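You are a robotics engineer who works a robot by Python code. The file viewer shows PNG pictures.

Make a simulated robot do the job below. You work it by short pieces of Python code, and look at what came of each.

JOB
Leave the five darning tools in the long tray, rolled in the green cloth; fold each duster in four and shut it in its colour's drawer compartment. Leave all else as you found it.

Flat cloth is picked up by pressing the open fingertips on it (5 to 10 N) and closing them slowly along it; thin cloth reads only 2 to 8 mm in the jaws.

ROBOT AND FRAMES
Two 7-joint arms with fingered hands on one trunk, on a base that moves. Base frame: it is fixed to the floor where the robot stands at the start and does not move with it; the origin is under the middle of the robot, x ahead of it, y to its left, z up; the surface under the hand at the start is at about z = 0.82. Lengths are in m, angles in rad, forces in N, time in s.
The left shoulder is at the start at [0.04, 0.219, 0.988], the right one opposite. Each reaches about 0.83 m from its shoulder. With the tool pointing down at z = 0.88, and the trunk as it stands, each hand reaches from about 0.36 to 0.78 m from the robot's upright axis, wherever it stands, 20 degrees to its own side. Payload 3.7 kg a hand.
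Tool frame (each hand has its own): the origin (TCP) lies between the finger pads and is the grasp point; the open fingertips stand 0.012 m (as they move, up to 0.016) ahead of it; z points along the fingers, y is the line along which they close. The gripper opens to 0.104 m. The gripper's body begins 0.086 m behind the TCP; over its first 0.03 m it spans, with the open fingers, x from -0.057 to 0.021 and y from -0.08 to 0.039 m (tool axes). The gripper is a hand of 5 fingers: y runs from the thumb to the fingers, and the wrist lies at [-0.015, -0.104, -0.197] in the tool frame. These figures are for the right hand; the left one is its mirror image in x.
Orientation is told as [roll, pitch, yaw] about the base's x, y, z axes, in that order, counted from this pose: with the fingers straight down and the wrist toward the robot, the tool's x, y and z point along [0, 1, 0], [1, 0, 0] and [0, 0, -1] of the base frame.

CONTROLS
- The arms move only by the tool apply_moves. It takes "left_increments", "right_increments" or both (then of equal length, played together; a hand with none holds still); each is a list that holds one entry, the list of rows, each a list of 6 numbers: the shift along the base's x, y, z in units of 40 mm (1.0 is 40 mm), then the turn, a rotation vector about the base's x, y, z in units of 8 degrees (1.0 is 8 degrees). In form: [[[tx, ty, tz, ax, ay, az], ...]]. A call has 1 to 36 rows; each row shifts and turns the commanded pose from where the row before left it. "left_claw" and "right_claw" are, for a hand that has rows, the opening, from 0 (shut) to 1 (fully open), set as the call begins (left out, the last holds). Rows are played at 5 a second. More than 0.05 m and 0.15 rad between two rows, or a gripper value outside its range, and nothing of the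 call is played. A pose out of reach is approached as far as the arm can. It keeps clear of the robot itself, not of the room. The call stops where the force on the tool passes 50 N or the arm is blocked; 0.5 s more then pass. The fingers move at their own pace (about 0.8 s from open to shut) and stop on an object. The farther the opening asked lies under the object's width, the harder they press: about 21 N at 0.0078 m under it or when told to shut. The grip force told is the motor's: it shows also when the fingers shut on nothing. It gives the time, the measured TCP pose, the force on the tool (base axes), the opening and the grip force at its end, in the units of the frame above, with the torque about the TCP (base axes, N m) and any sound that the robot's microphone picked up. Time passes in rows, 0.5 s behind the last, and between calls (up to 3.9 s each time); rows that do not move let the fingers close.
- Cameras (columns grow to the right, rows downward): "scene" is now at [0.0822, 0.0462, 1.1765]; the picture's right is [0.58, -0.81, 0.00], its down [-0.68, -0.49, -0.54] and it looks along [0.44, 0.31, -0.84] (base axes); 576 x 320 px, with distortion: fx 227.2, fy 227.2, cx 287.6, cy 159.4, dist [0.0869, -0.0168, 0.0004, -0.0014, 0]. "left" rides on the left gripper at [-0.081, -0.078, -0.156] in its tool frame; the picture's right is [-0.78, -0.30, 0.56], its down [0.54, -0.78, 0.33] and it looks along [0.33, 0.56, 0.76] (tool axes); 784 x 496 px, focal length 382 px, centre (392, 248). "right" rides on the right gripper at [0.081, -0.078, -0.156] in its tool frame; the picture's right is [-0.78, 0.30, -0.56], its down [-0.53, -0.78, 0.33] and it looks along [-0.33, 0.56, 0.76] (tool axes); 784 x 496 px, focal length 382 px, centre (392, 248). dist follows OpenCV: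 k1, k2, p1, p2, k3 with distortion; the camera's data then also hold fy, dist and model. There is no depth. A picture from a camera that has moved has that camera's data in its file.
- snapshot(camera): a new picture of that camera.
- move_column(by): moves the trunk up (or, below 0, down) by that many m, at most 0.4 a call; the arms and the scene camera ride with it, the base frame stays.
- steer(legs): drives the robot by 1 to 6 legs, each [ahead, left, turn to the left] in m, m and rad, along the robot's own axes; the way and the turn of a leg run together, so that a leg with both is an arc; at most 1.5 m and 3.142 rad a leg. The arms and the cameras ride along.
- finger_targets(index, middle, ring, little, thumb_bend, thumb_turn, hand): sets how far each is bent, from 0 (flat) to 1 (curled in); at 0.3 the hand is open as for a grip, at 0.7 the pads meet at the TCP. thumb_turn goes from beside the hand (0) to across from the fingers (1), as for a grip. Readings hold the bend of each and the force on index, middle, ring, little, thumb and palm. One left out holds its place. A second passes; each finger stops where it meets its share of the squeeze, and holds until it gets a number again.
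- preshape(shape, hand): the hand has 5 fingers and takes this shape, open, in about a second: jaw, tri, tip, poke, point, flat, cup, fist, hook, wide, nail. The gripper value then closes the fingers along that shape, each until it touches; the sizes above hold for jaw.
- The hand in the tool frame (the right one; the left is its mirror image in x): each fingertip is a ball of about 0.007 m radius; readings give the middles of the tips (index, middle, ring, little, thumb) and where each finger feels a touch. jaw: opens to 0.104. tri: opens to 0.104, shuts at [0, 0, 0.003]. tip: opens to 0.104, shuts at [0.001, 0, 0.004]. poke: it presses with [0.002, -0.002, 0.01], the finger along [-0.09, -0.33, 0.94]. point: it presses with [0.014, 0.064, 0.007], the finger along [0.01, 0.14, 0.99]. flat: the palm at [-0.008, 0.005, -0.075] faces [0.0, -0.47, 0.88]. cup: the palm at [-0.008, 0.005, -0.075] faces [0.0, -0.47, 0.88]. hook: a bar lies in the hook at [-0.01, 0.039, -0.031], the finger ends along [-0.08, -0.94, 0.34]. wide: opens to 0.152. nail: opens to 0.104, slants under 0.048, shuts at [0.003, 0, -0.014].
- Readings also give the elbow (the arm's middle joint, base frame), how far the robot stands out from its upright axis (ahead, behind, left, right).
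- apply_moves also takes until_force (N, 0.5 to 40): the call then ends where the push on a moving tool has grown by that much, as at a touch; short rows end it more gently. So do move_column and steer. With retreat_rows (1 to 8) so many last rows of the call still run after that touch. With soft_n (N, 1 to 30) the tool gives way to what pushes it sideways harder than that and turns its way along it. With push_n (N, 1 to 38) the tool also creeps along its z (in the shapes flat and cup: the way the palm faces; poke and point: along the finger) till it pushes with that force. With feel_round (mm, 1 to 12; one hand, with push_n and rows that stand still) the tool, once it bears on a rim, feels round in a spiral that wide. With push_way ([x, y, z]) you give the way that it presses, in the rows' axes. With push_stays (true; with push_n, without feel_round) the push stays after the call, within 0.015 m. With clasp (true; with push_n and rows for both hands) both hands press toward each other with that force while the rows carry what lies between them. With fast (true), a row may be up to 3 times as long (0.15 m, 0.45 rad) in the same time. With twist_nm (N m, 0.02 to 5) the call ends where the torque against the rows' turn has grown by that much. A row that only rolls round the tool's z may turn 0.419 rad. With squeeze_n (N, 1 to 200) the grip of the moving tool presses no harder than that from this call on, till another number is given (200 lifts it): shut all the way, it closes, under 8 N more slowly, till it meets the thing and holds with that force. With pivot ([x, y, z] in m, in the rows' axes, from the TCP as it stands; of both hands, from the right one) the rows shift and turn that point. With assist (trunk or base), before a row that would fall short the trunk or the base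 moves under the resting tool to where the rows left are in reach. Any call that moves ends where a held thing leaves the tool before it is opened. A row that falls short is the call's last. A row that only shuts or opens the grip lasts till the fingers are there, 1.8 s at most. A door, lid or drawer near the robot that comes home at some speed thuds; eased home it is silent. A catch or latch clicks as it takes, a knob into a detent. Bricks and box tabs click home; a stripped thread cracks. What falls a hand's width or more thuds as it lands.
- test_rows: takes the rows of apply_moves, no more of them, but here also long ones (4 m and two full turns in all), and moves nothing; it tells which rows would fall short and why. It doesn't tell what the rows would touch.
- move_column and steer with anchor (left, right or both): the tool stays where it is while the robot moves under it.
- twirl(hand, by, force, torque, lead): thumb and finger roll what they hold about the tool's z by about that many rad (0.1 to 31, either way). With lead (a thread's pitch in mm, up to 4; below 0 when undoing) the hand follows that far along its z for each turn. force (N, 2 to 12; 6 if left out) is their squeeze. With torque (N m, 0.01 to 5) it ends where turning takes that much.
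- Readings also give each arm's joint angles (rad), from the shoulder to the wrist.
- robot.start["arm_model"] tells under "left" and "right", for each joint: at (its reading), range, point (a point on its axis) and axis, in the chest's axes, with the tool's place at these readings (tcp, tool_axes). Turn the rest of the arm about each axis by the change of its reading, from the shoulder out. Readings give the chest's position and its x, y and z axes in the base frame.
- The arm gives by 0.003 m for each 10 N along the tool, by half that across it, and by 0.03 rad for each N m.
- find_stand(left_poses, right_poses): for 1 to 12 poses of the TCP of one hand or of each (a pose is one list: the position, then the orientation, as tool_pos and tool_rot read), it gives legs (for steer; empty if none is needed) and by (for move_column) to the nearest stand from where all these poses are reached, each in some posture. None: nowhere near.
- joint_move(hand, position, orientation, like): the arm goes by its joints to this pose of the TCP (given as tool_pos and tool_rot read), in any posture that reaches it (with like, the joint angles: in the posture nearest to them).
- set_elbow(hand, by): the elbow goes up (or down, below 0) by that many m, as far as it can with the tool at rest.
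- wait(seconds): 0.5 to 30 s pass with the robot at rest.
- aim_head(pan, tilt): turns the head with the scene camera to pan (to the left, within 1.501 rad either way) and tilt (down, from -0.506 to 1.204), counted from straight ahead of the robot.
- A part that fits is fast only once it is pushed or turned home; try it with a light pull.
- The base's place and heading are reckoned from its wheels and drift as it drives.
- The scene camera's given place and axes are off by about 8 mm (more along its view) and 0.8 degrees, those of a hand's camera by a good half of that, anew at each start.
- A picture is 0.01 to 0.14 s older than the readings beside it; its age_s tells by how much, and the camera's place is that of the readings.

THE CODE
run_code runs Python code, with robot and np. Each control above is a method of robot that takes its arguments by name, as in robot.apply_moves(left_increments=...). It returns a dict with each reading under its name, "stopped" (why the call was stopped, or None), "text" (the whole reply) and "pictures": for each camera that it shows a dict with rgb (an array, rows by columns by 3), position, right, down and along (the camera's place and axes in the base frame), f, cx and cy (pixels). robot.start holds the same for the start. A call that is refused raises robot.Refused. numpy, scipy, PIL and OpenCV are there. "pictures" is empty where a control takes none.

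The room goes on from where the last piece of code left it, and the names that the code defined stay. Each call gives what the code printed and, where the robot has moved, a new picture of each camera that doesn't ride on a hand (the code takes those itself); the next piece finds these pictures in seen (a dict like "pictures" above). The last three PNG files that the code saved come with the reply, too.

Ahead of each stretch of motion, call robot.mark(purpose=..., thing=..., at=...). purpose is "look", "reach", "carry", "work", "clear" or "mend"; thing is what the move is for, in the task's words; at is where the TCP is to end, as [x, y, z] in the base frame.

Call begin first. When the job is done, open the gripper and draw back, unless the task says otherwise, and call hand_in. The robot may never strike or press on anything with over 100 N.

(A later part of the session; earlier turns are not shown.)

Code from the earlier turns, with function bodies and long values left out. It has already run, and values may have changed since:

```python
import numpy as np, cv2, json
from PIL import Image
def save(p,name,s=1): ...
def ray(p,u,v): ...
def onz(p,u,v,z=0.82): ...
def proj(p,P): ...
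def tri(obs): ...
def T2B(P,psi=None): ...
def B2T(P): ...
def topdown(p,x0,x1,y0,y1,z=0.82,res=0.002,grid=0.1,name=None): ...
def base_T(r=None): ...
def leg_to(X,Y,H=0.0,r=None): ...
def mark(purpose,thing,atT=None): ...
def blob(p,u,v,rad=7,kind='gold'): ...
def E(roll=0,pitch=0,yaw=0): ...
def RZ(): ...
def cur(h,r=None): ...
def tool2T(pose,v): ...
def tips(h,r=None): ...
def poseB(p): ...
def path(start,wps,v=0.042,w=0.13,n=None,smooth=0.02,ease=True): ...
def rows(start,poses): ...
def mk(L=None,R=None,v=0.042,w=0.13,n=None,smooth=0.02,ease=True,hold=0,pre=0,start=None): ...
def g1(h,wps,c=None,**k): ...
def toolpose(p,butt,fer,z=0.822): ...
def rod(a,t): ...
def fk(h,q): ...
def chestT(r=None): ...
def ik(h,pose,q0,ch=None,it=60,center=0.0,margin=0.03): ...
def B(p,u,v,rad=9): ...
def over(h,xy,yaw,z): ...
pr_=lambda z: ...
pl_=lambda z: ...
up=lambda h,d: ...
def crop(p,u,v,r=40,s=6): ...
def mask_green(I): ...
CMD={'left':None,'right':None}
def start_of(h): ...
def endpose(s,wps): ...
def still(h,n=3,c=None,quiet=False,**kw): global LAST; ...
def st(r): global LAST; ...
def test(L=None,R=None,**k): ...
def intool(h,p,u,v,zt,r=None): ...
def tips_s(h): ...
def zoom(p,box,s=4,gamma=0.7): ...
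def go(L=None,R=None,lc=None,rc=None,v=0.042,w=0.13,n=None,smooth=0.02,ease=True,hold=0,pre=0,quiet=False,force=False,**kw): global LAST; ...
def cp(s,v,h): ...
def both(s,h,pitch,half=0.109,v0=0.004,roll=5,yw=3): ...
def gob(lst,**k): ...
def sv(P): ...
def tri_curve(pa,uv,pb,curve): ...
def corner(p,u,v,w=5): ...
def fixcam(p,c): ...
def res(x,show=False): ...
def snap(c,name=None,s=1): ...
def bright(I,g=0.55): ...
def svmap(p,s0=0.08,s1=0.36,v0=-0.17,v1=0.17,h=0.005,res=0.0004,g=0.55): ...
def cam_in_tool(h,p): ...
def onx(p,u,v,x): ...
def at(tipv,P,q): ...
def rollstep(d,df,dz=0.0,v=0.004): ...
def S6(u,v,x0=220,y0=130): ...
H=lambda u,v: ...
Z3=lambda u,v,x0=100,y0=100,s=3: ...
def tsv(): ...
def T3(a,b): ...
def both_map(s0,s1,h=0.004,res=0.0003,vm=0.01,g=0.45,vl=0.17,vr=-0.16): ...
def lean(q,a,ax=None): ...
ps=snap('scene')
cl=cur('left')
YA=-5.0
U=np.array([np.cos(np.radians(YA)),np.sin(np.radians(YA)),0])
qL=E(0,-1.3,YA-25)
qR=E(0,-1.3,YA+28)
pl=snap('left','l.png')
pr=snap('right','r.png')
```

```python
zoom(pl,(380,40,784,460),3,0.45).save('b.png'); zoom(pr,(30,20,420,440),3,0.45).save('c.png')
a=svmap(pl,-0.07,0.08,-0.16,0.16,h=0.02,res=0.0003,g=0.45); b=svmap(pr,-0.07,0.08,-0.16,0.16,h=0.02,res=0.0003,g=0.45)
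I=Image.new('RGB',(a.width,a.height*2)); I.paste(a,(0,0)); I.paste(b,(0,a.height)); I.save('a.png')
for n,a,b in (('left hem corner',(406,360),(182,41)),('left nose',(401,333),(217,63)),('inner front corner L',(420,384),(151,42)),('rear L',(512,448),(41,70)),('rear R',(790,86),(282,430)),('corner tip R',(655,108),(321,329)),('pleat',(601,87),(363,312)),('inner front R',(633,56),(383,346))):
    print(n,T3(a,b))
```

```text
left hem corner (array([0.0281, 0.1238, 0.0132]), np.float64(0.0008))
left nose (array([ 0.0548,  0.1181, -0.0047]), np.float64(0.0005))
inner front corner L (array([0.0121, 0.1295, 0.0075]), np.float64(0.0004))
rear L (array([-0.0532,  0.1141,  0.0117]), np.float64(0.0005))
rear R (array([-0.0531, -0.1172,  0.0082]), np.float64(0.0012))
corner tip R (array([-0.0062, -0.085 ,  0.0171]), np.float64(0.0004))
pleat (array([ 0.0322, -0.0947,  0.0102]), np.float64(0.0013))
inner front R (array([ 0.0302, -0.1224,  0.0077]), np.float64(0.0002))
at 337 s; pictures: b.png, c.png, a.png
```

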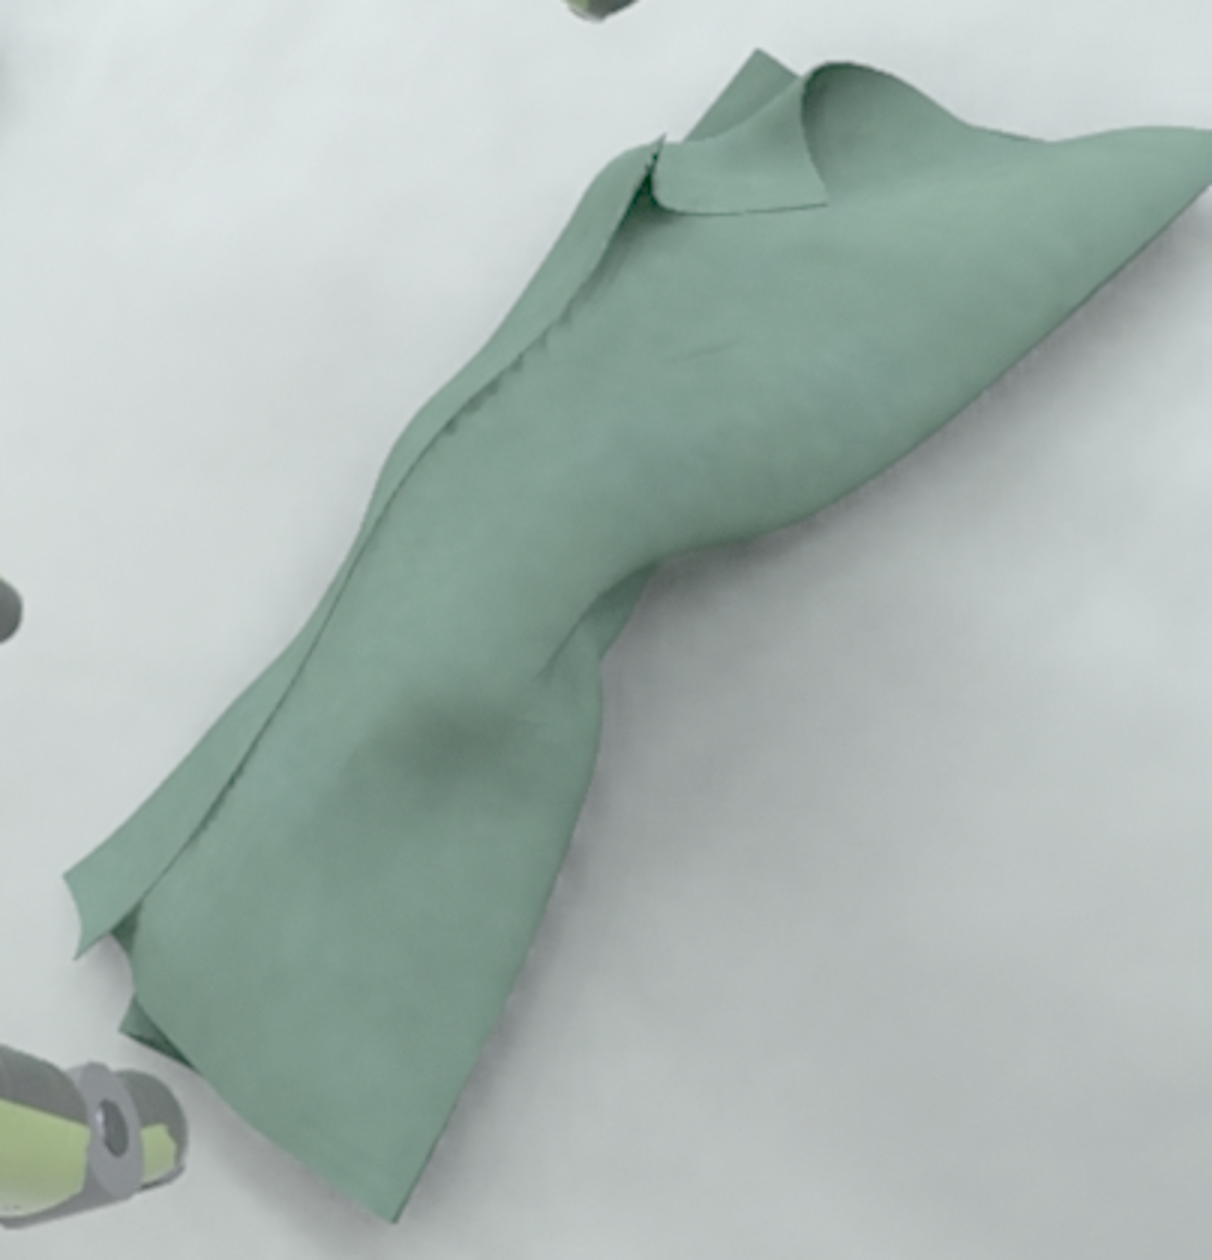

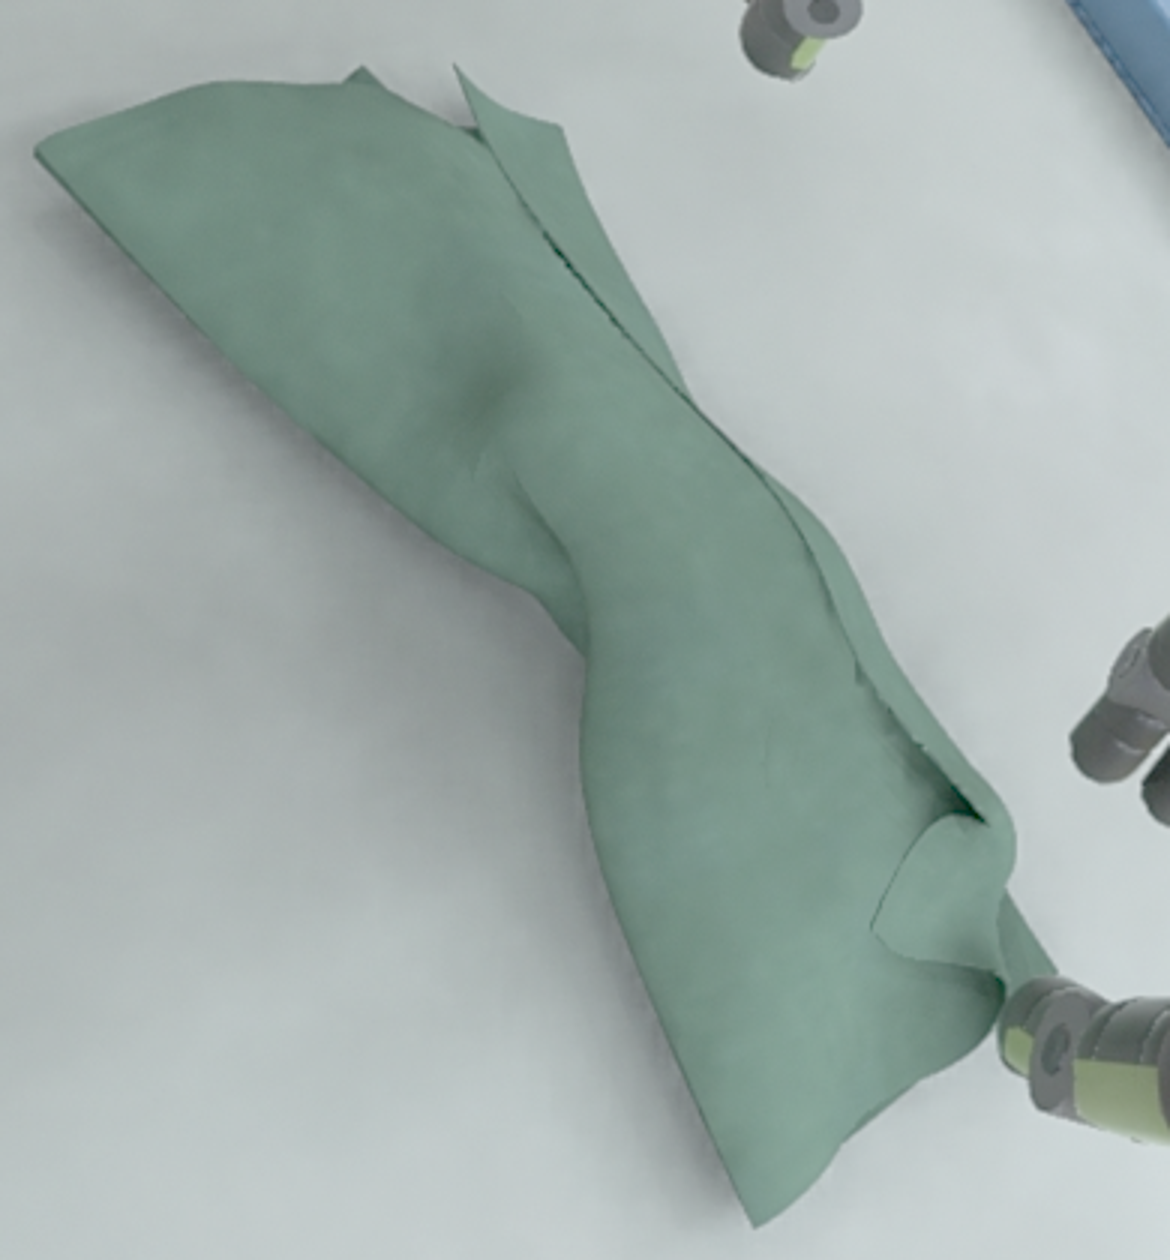

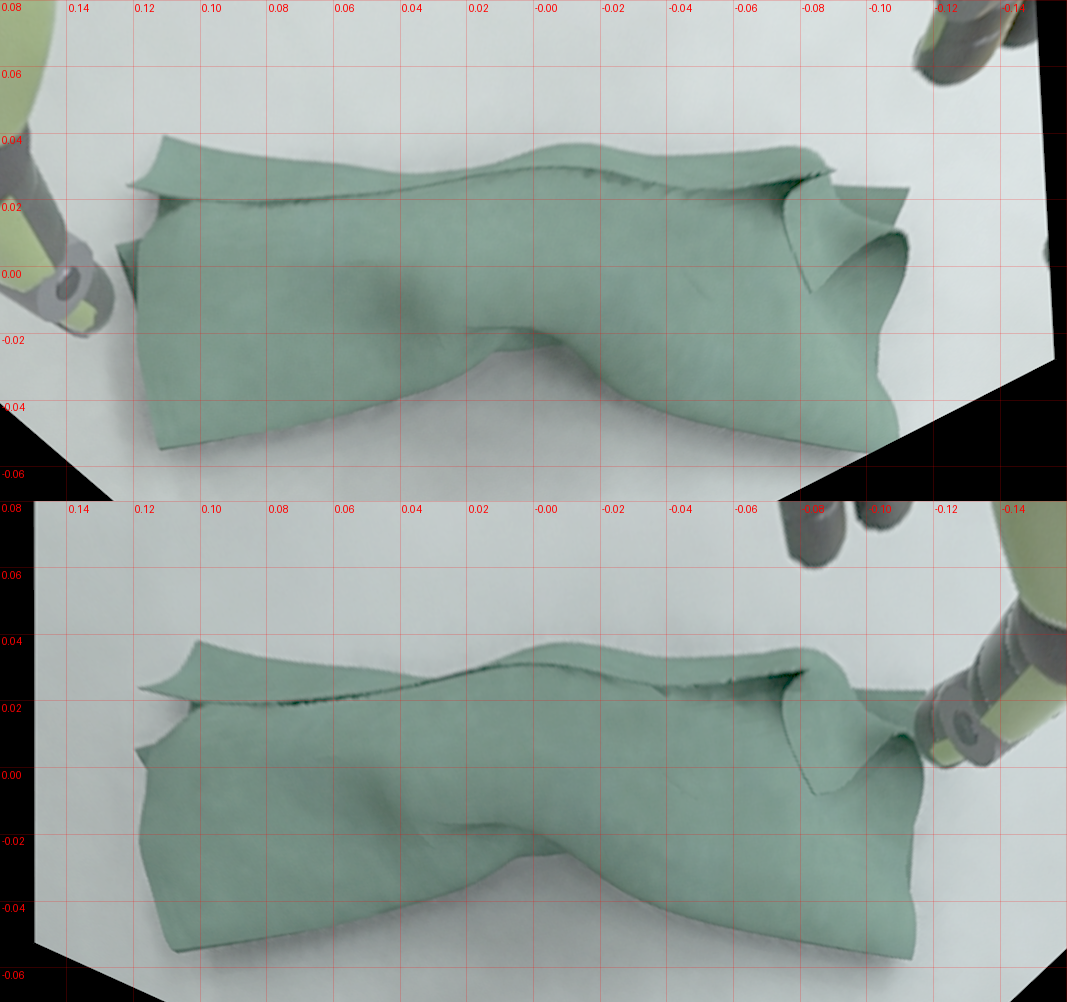

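```python
mark('reach','green cloth',cp(0.029,-0.072,0.036))
r=go(R=[(cp(0.022,-0.08,0.062),qR),(cp(0.027,-0.072,0.039),qR)],rc=0.3,v=0.018); tsv()
pl=snap('left','l.png'); pr=snap('right','r.png')
zoom(pr,(280,220,480,420),5,0.45).save('a.png'); zoom(pl,(540,0,740,160),5,0.45).save('b.png')
```

```text
t=338.2 stop=None
 l T[0.5626 0.9087 0.9034] e[ -0.2  -1.5 -30. ] F[-0.7 -0.   0.2] w=0.0778 g=0.0 ff=[0.0, 0.1, 0.0, 0.0, 0.0, 0.0]
 r T[0.5647 0.74   0.8594] e[-0.2 -1.1 22.7] F[ 0.1 -0.2 -0.2] w=0.0310 g=0.0 ff=[0.0, 0.1, 0.0, 0.0, 0.1, 0.0]
[array([0.0487, 0.0699, 0.081 ]), array([0.0556, 0.0857, 0.0803]), array([-0.0328,  0.1147,  0.079 ])] [array([ 0.0436, -0.0578,  0.0358]), array([ 0.0518, -0.0716,  0.036 ]), array([ 0.0056, -0.084 ,  0.0357])]
at 338 s; pictures: scene, r.png, a.png, b.png
```

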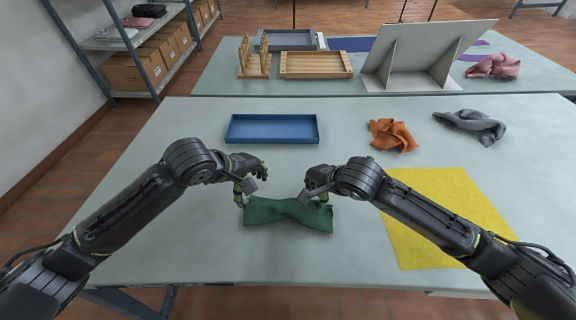

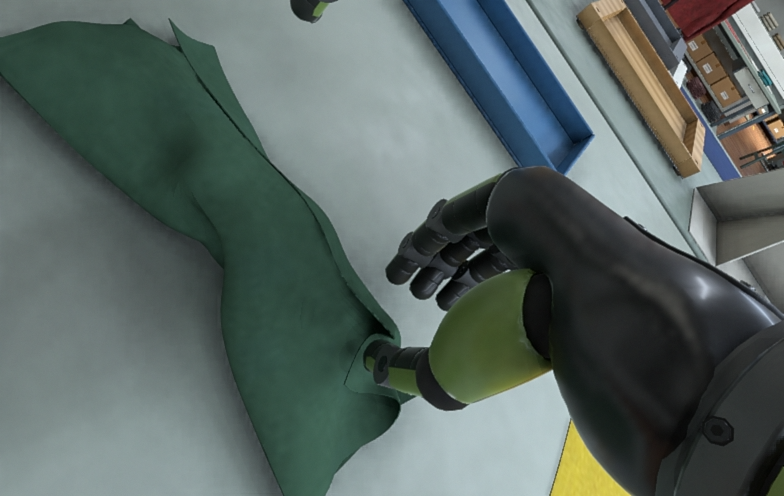

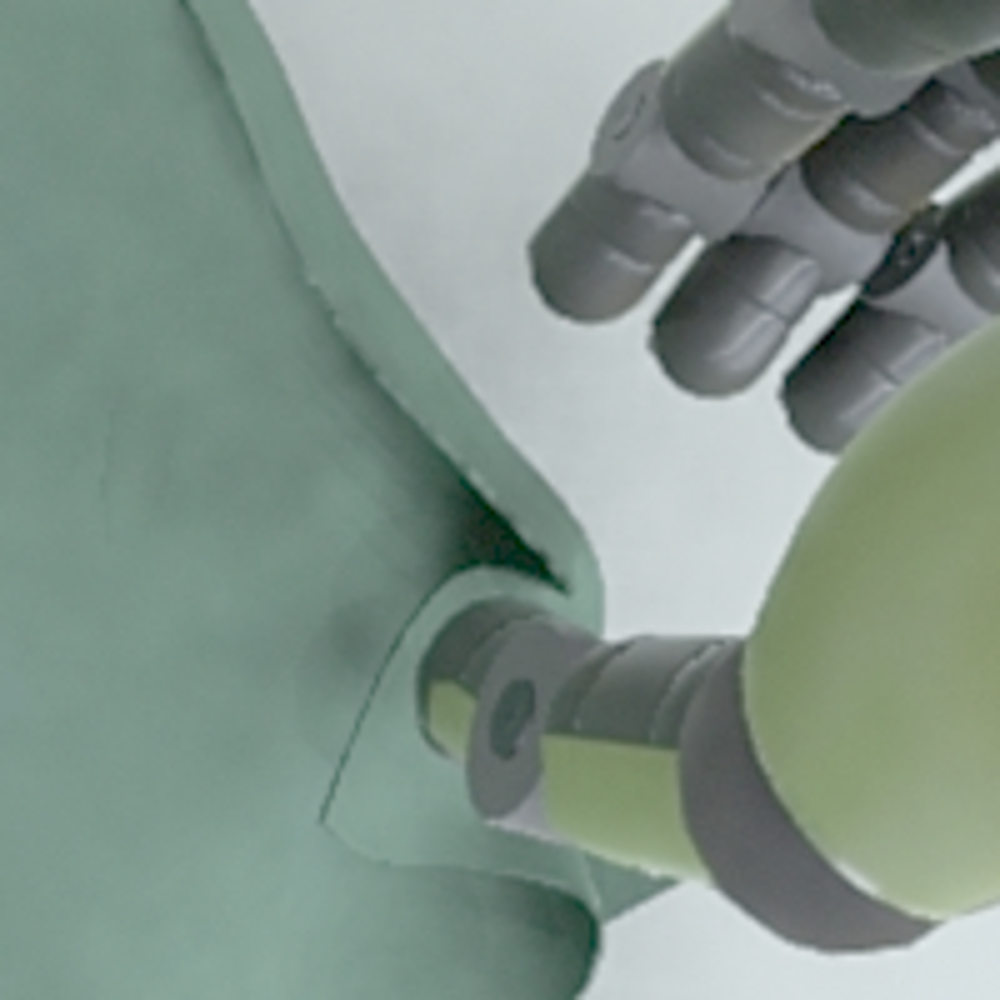

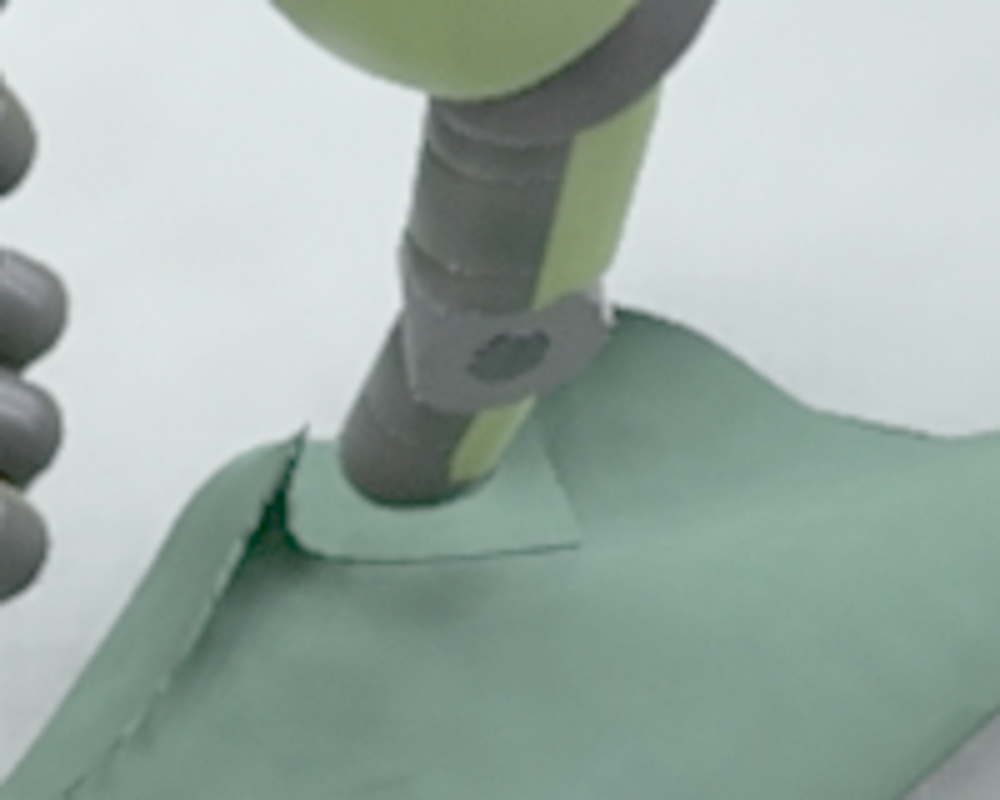

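```python
ap=T3((601.4,85),(393.6,338.6)); print(ap)
mark('work','green cloth',cp(0.027,-0.073,0.033))
r=go(R=[(cp(0.027,-0.073,0.0335),qR)],n=2,quiet=True)
r=still('right',6,c=0.0,squeeze_n=7.6); tsv()
pl=snap('left','l.png'); pr=snap('right','r.png')
zoom(pr,(280,220,480,420),5,0.45).save('a.png'); zoom(pl,(540,0,740,160),5,0.45).save('b.png')
```

```text
(array([ 0.0204, -0.0811,  0.0332]), np.float64(0.0003))
t=341.3 stop=None
 l T[0.5627 0.9088 0.9034] e[ -0.2  -1.5 -30. ] F[ 0.1  0.  -0. ] w=0.0778 g=0.0 ff=[0.1, 0.1, 0.0, 0.0, 0.0, 0.1]
 r T[0.5647 0.7393 0.854 ] e[-0.2 -1.2 22.7] F[-0.1  0.2 -0.2] w=0.0001 g=8.3 ff=[0.1, 0.1, 0.0, 0.0, 0.1, 0.1]
[array([0.0487, 0.07  , 0.081 ]), array([0.0557, 0.0858, 0.0803]), array([-0.0328,  0.1148,  0.079 ])] [array([ 0.0278, -0.065 ,  0.0298]), array([ 0.0338, -0.0819,  0.0308]), array([ 0.0204, -0.0759,  0.0287])]
at 341 s; pictures: scene, r.png, a.png, b.png
```

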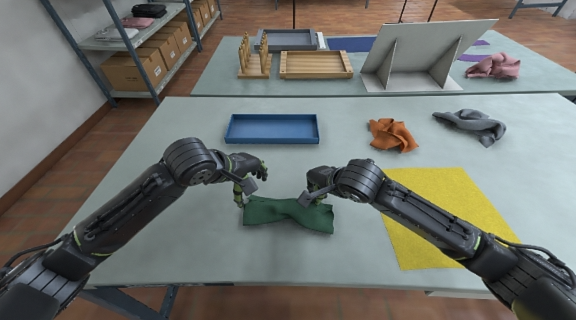

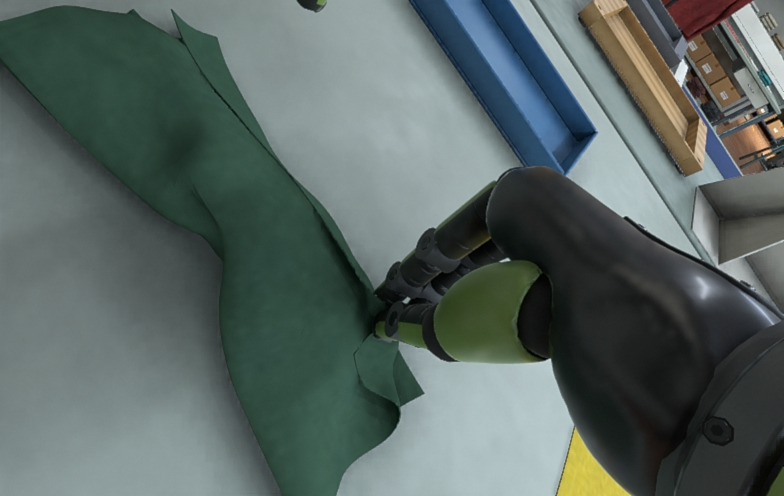

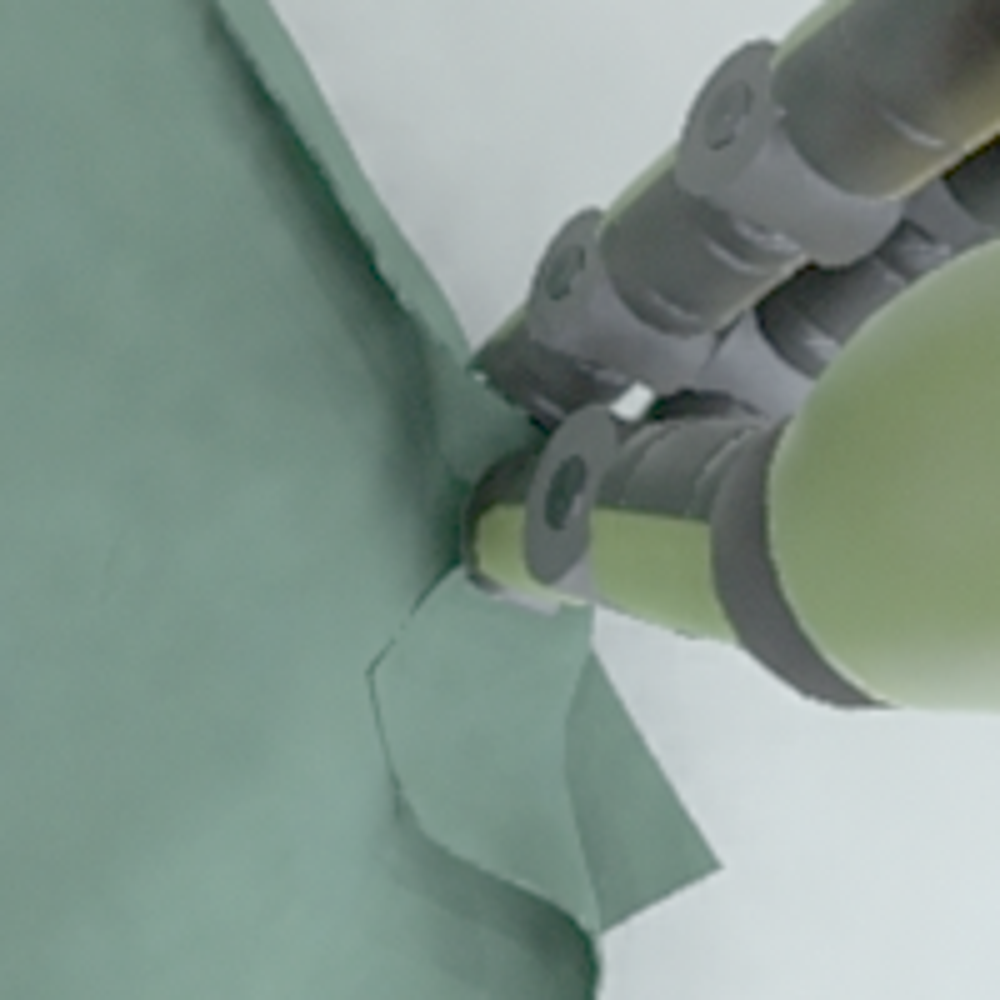

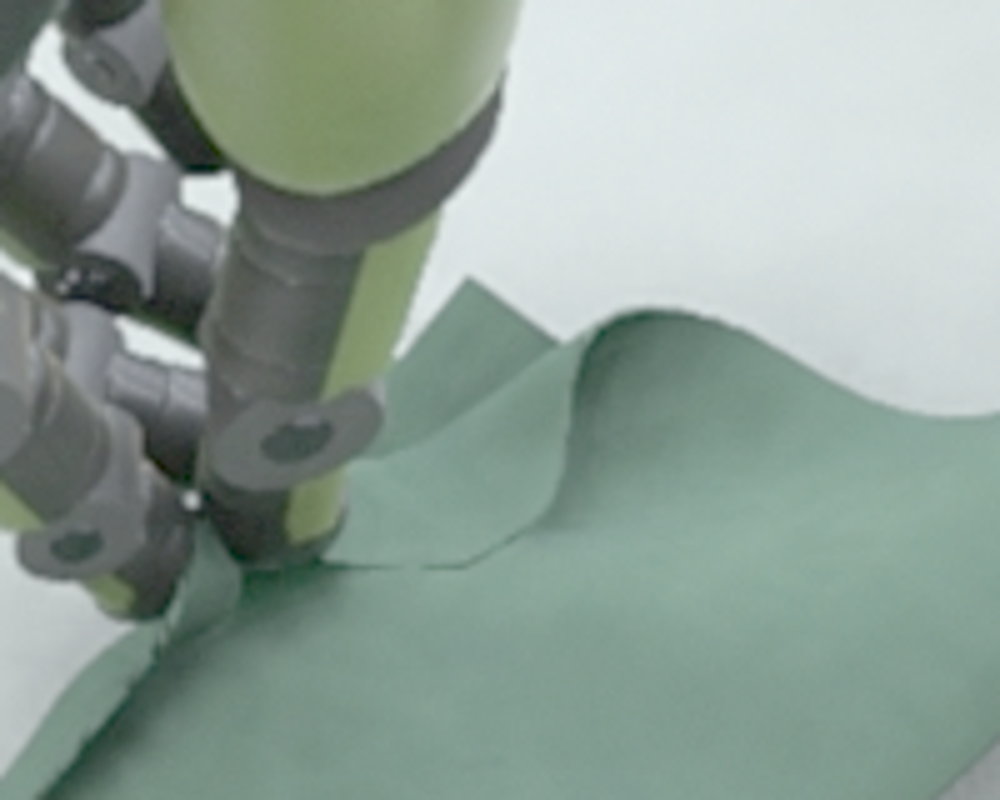

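```python
r=go(R=[(cp(0.034,-0.075,0.055),qR),(cp(0.028,-0.076,0.082),qR)],v=0.012)
pl=snap('left','l.png'); pr=snap('right','r.png')
```

```text
t=343.0 stop=None
 l T[0.5627 0.9088 0.9034] e[ -0.2  -1.5 -30. ] F[ 0.6  0.2 -0.5] w=0.0778 g=0.0 ff=[0.0, 0.1, 0.0, 0.0, 0.1, 0.0]
 r T[0.5663 0.7373 0.9029] e[-0.1 -1.2 22.7] F[ 0.6 -0.4 -0.5] w=0.0001 g=7.5 ff=[0.0, 0.0, 0.0, 0.1, 0.0, 0.0]
at 343 s; pictures: scene, l.png, r.png
```

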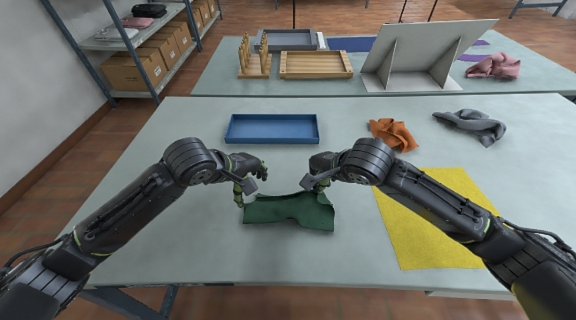

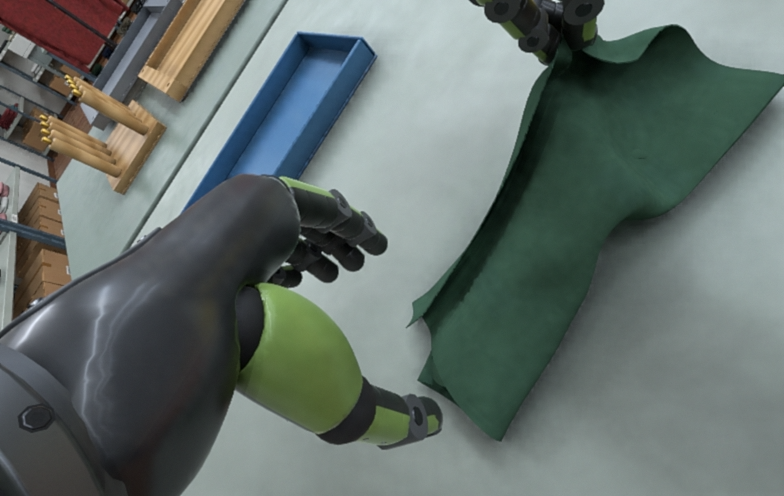

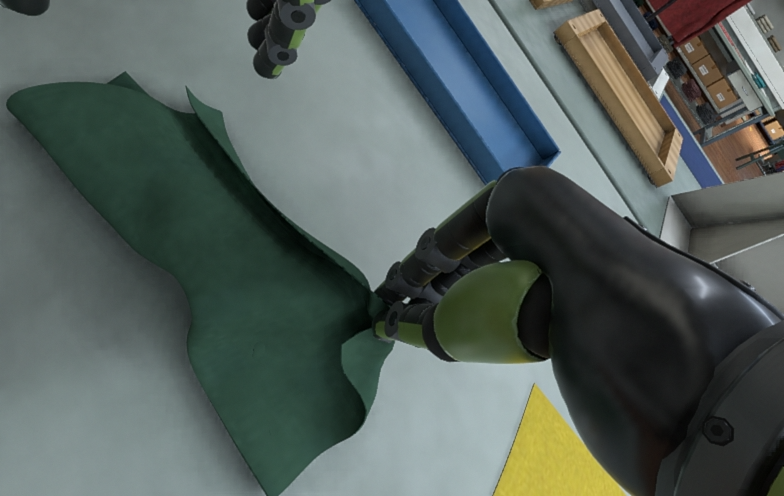

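```python
print(T3((406,328),(186,86)),T3((412,303),(222,111)))
zoom(pl,(380,20,640,400),4,0.4).save('a.png'); zoom(pr,(90,50,420,380),4,0.4).save('b.png')
```

```text
(array([0.039 , 0.1074, 0.0169]), np.float64(0.0006)) (array([0.0594, 0.095 , 0.0006]), np.float64(0.0006))
at 343 s; pictures: a.png, b.png
```

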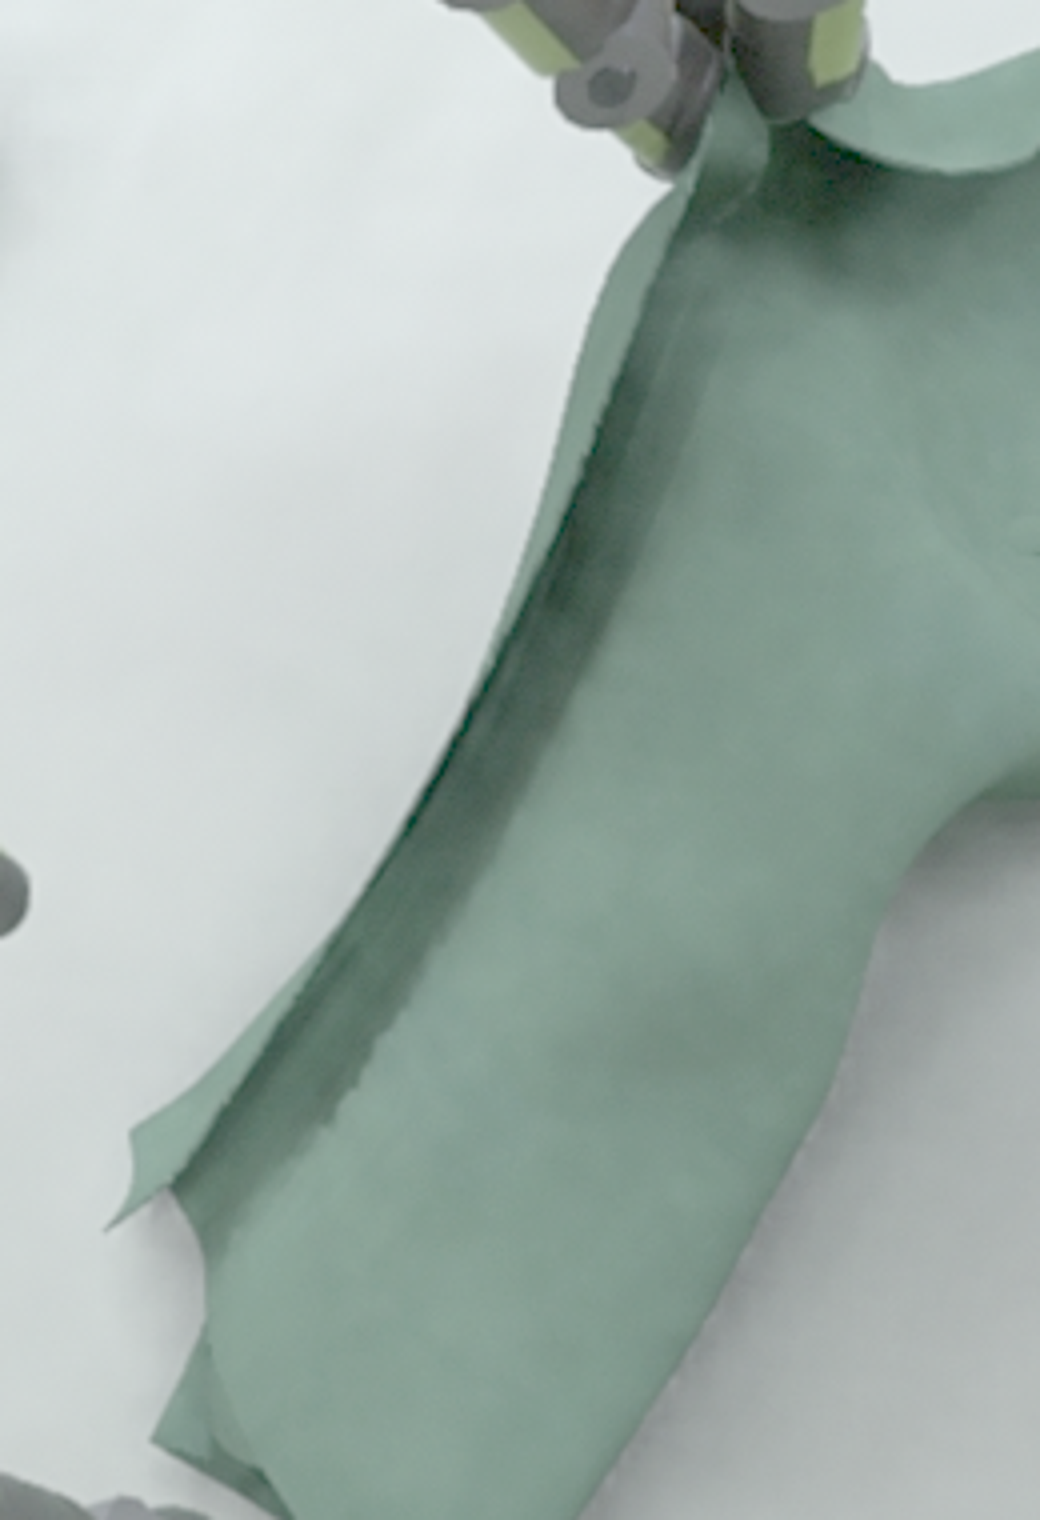

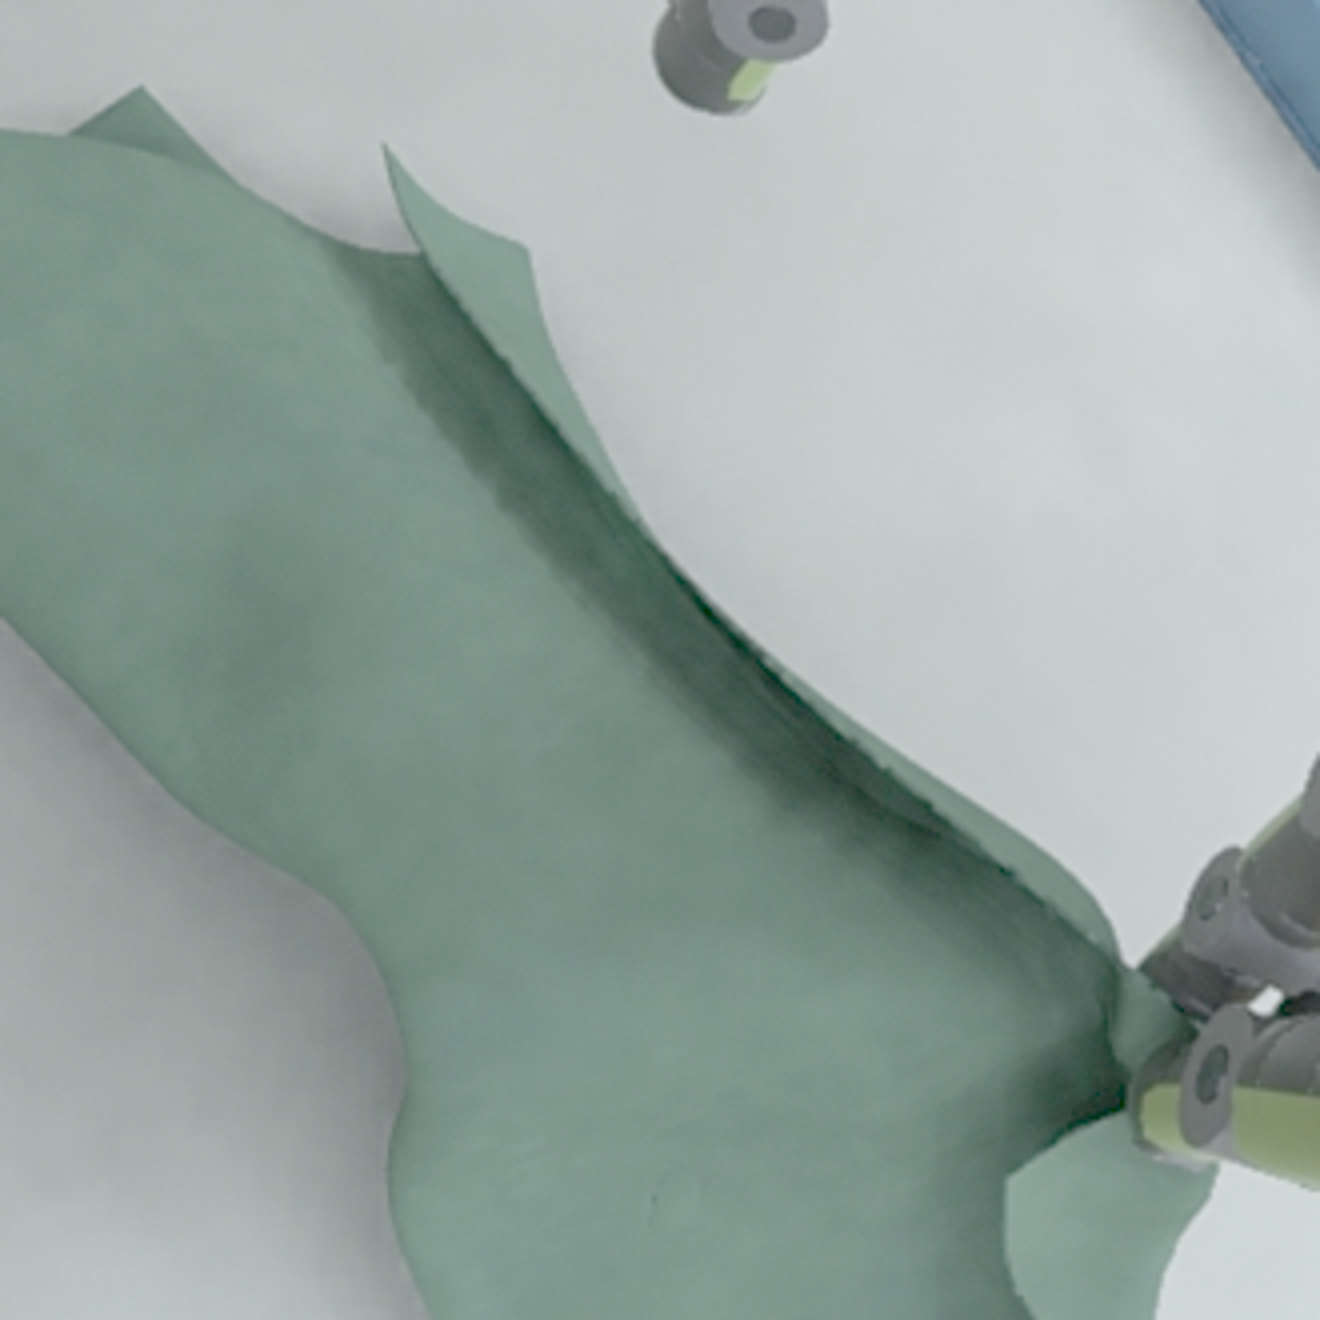

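```python
plo=pl
mark('reach','green cloth',cp(0.044,0.076,0.026))
r=go(L=[(cp(0.036,0.084,0.062),qL),(cp(0.042,0.078,0.04),qL)],R=[(cp(0.03,-0.076,0.088),qR),(cp(0.032,-0.076,0.092),qR)],lc=0.33,v=0.016); tsv()
pl=snap('left','l.png'); pr=snap('right','r.png')
zoom(pl,(320,100,600,420),4,0.4).save('a.png'); zoom(pr,(90,20,420,380),3,0.4).save('b.png')
```

```text
t=344.6 stop=None
 l T[0.5953 0.89   0.8577] e[ -0.2  -1.3 -30. ] F[-0.5  0.9  0.2] w=0.0341 g=0.1 ff=[0.0, 0.0, 0.0, 0.0, 0.0, 0.0]
 r T[0.5692 0.7358 0.9121] e[-0.1 -1.2 22.7] F[-0.6  0.1 -0.5] w=0.0001 g=7.5 ff=[0.0, 0.1, 0.0, 0.0, 0.0, 0.1]
[array([0.0621, 0.0634, 0.034 ]), array([0.0698, 0.0796, 0.0339]), array([0.0208, 0.0898, 0.0344])] [array([ 0.0325, -0.0681,  0.0879]), array([ 0.0386, -0.085 ,  0.0889]), array([ 0.0252, -0.079 ,  0.0868])]
at 345 s; pictures: scene, r.png, a.png, b.png
```

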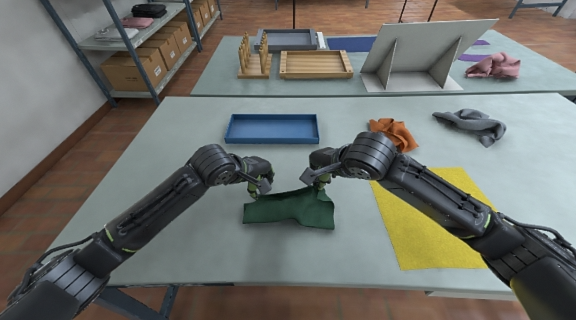

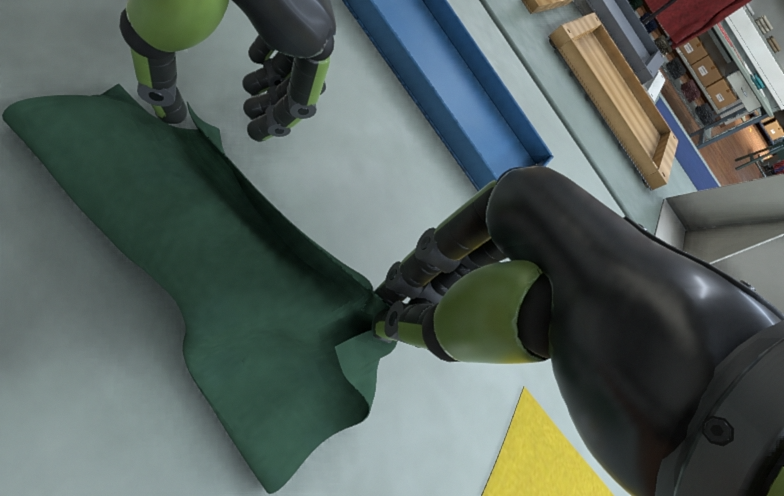

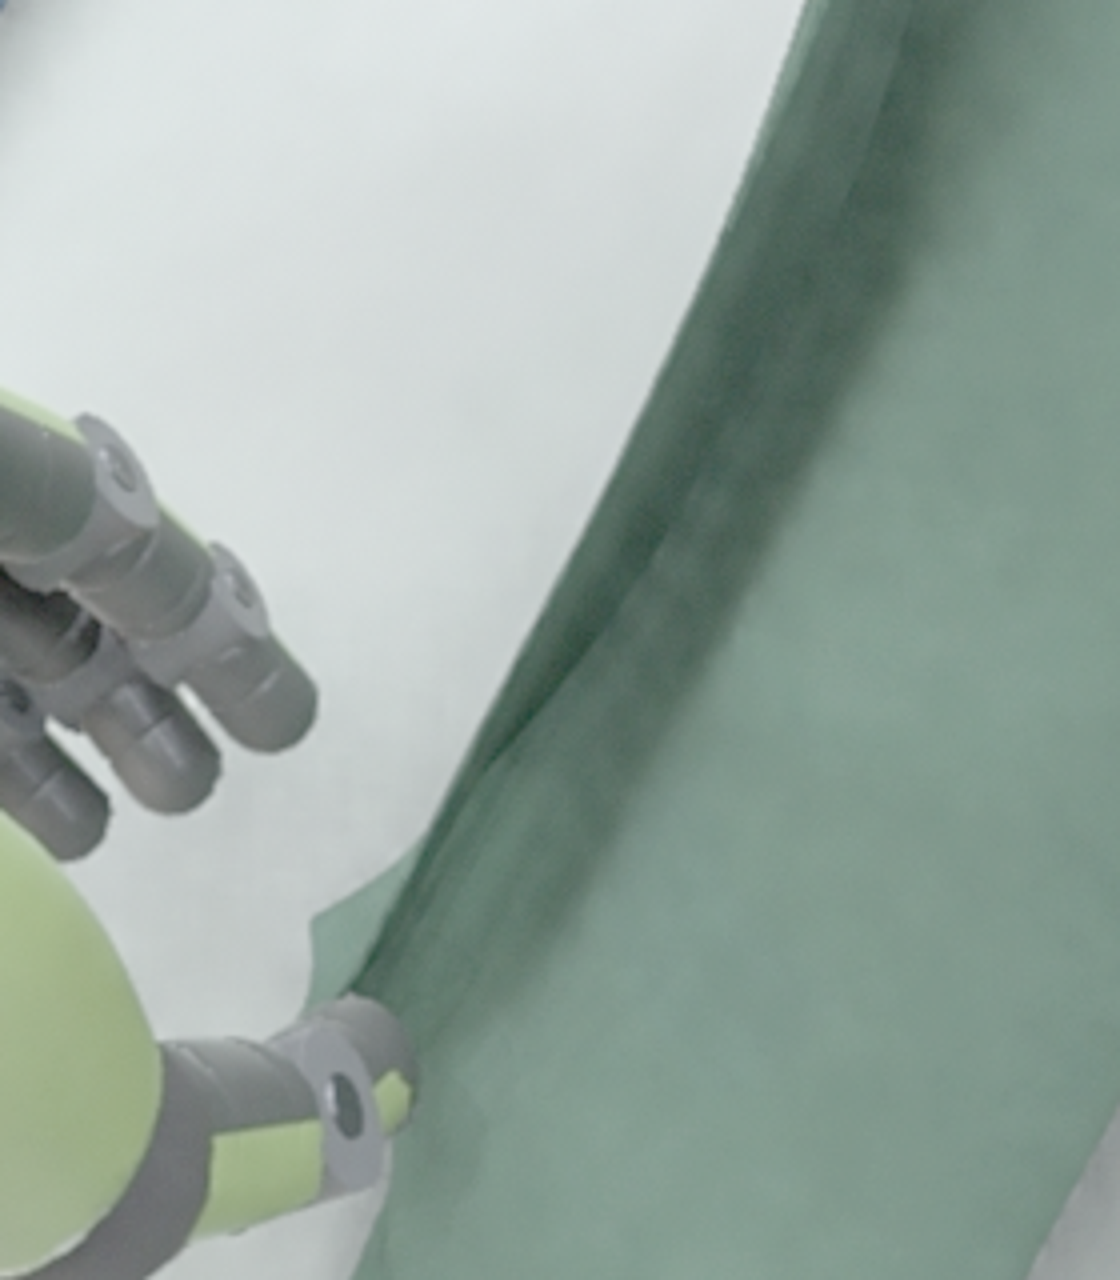

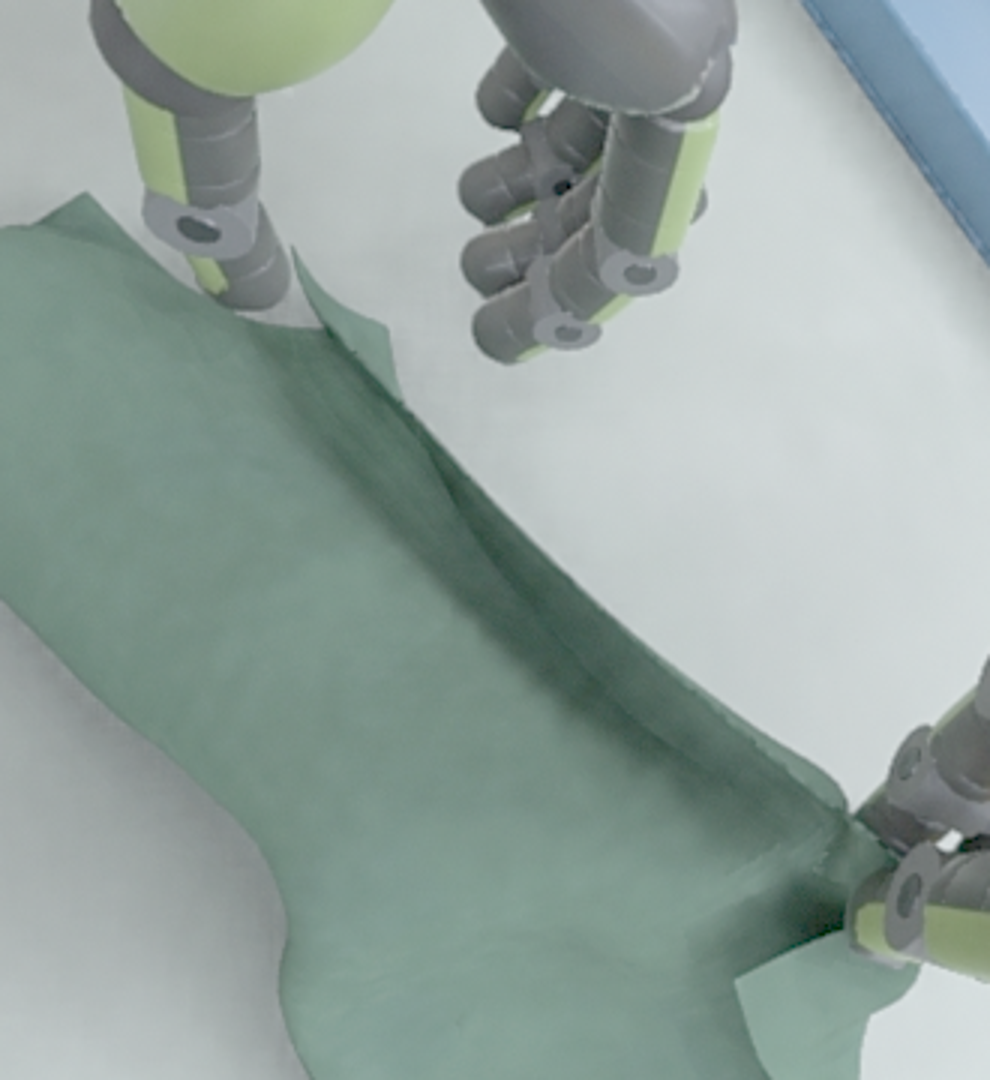

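```python
for h in (0.015,0.02,0.025,0.03): print(h,np.round(sv(B2T(onz(pr,187,102,0.82+h))),4),np.round(sv(B2T(onz(pl,437,285,0.82+h))),4))
mark('work','green cloth',cp(0.046,0.074,0.026))
r=go(L=[(cp(0.046,0.074,0.027),qL)],v=0.01,quiet=True)
r=still('left',6,c=0.0,squeeze_n=7.6); tsv()
pl=snap('left','l.png'); pr=snap('right','r.png')
zoom(pl,(320,200,520,400),5,0.4).save('a.png'); zoom(pr,(120,40,320,240),5,0.4).save('b.png')
```

```text
0.015 [0.0431 0.1026 0.015 ] [0.0462 0.0523 0.015 ]
0.02 [0.0403 0.0994 0.02  ] [0.0431 0.0519 0.02  ]
0.025 [0.0376 0.0963 0.025 ] [0.0399 0.0515 0.025 ]
0.03 [0.0349 0.0931 0.03  ] [0.0368 0.0511 0.03  ]
t=348.3 stop=None
 l T[0.5976 0.8838 0.8443] e[ -0.1  -1.3 -30. ] F[-0.1 -0.1  0. ] w=0.0001 g=7.7 ff=[0.1, 0.0, 0.0, 0.0, 0.0, 0.1]
 r T[0.569  0.7358 0.912 ] e[-0.1 -1.2 22.7] F[0.  0.1 0.2] w=0.0001 g=7.1 ff=[0.0, 0.0, 0.1, 0.1, 0.0, 0.0]
[array([0.0483, 0.0653, 0.0209]), array([0.0538, 0.0819, 0.0184]), array([0.0394, 0.0764, 0.0198])] [array([ 0.0323, -0.0681,  0.0878]), array([ 0.0383, -0.0851,  0.0888]), array([ 0.0249, -0.079 ,  0.0867])]
at 348 s; pictures: scene, r.png, a.png, b.png
```

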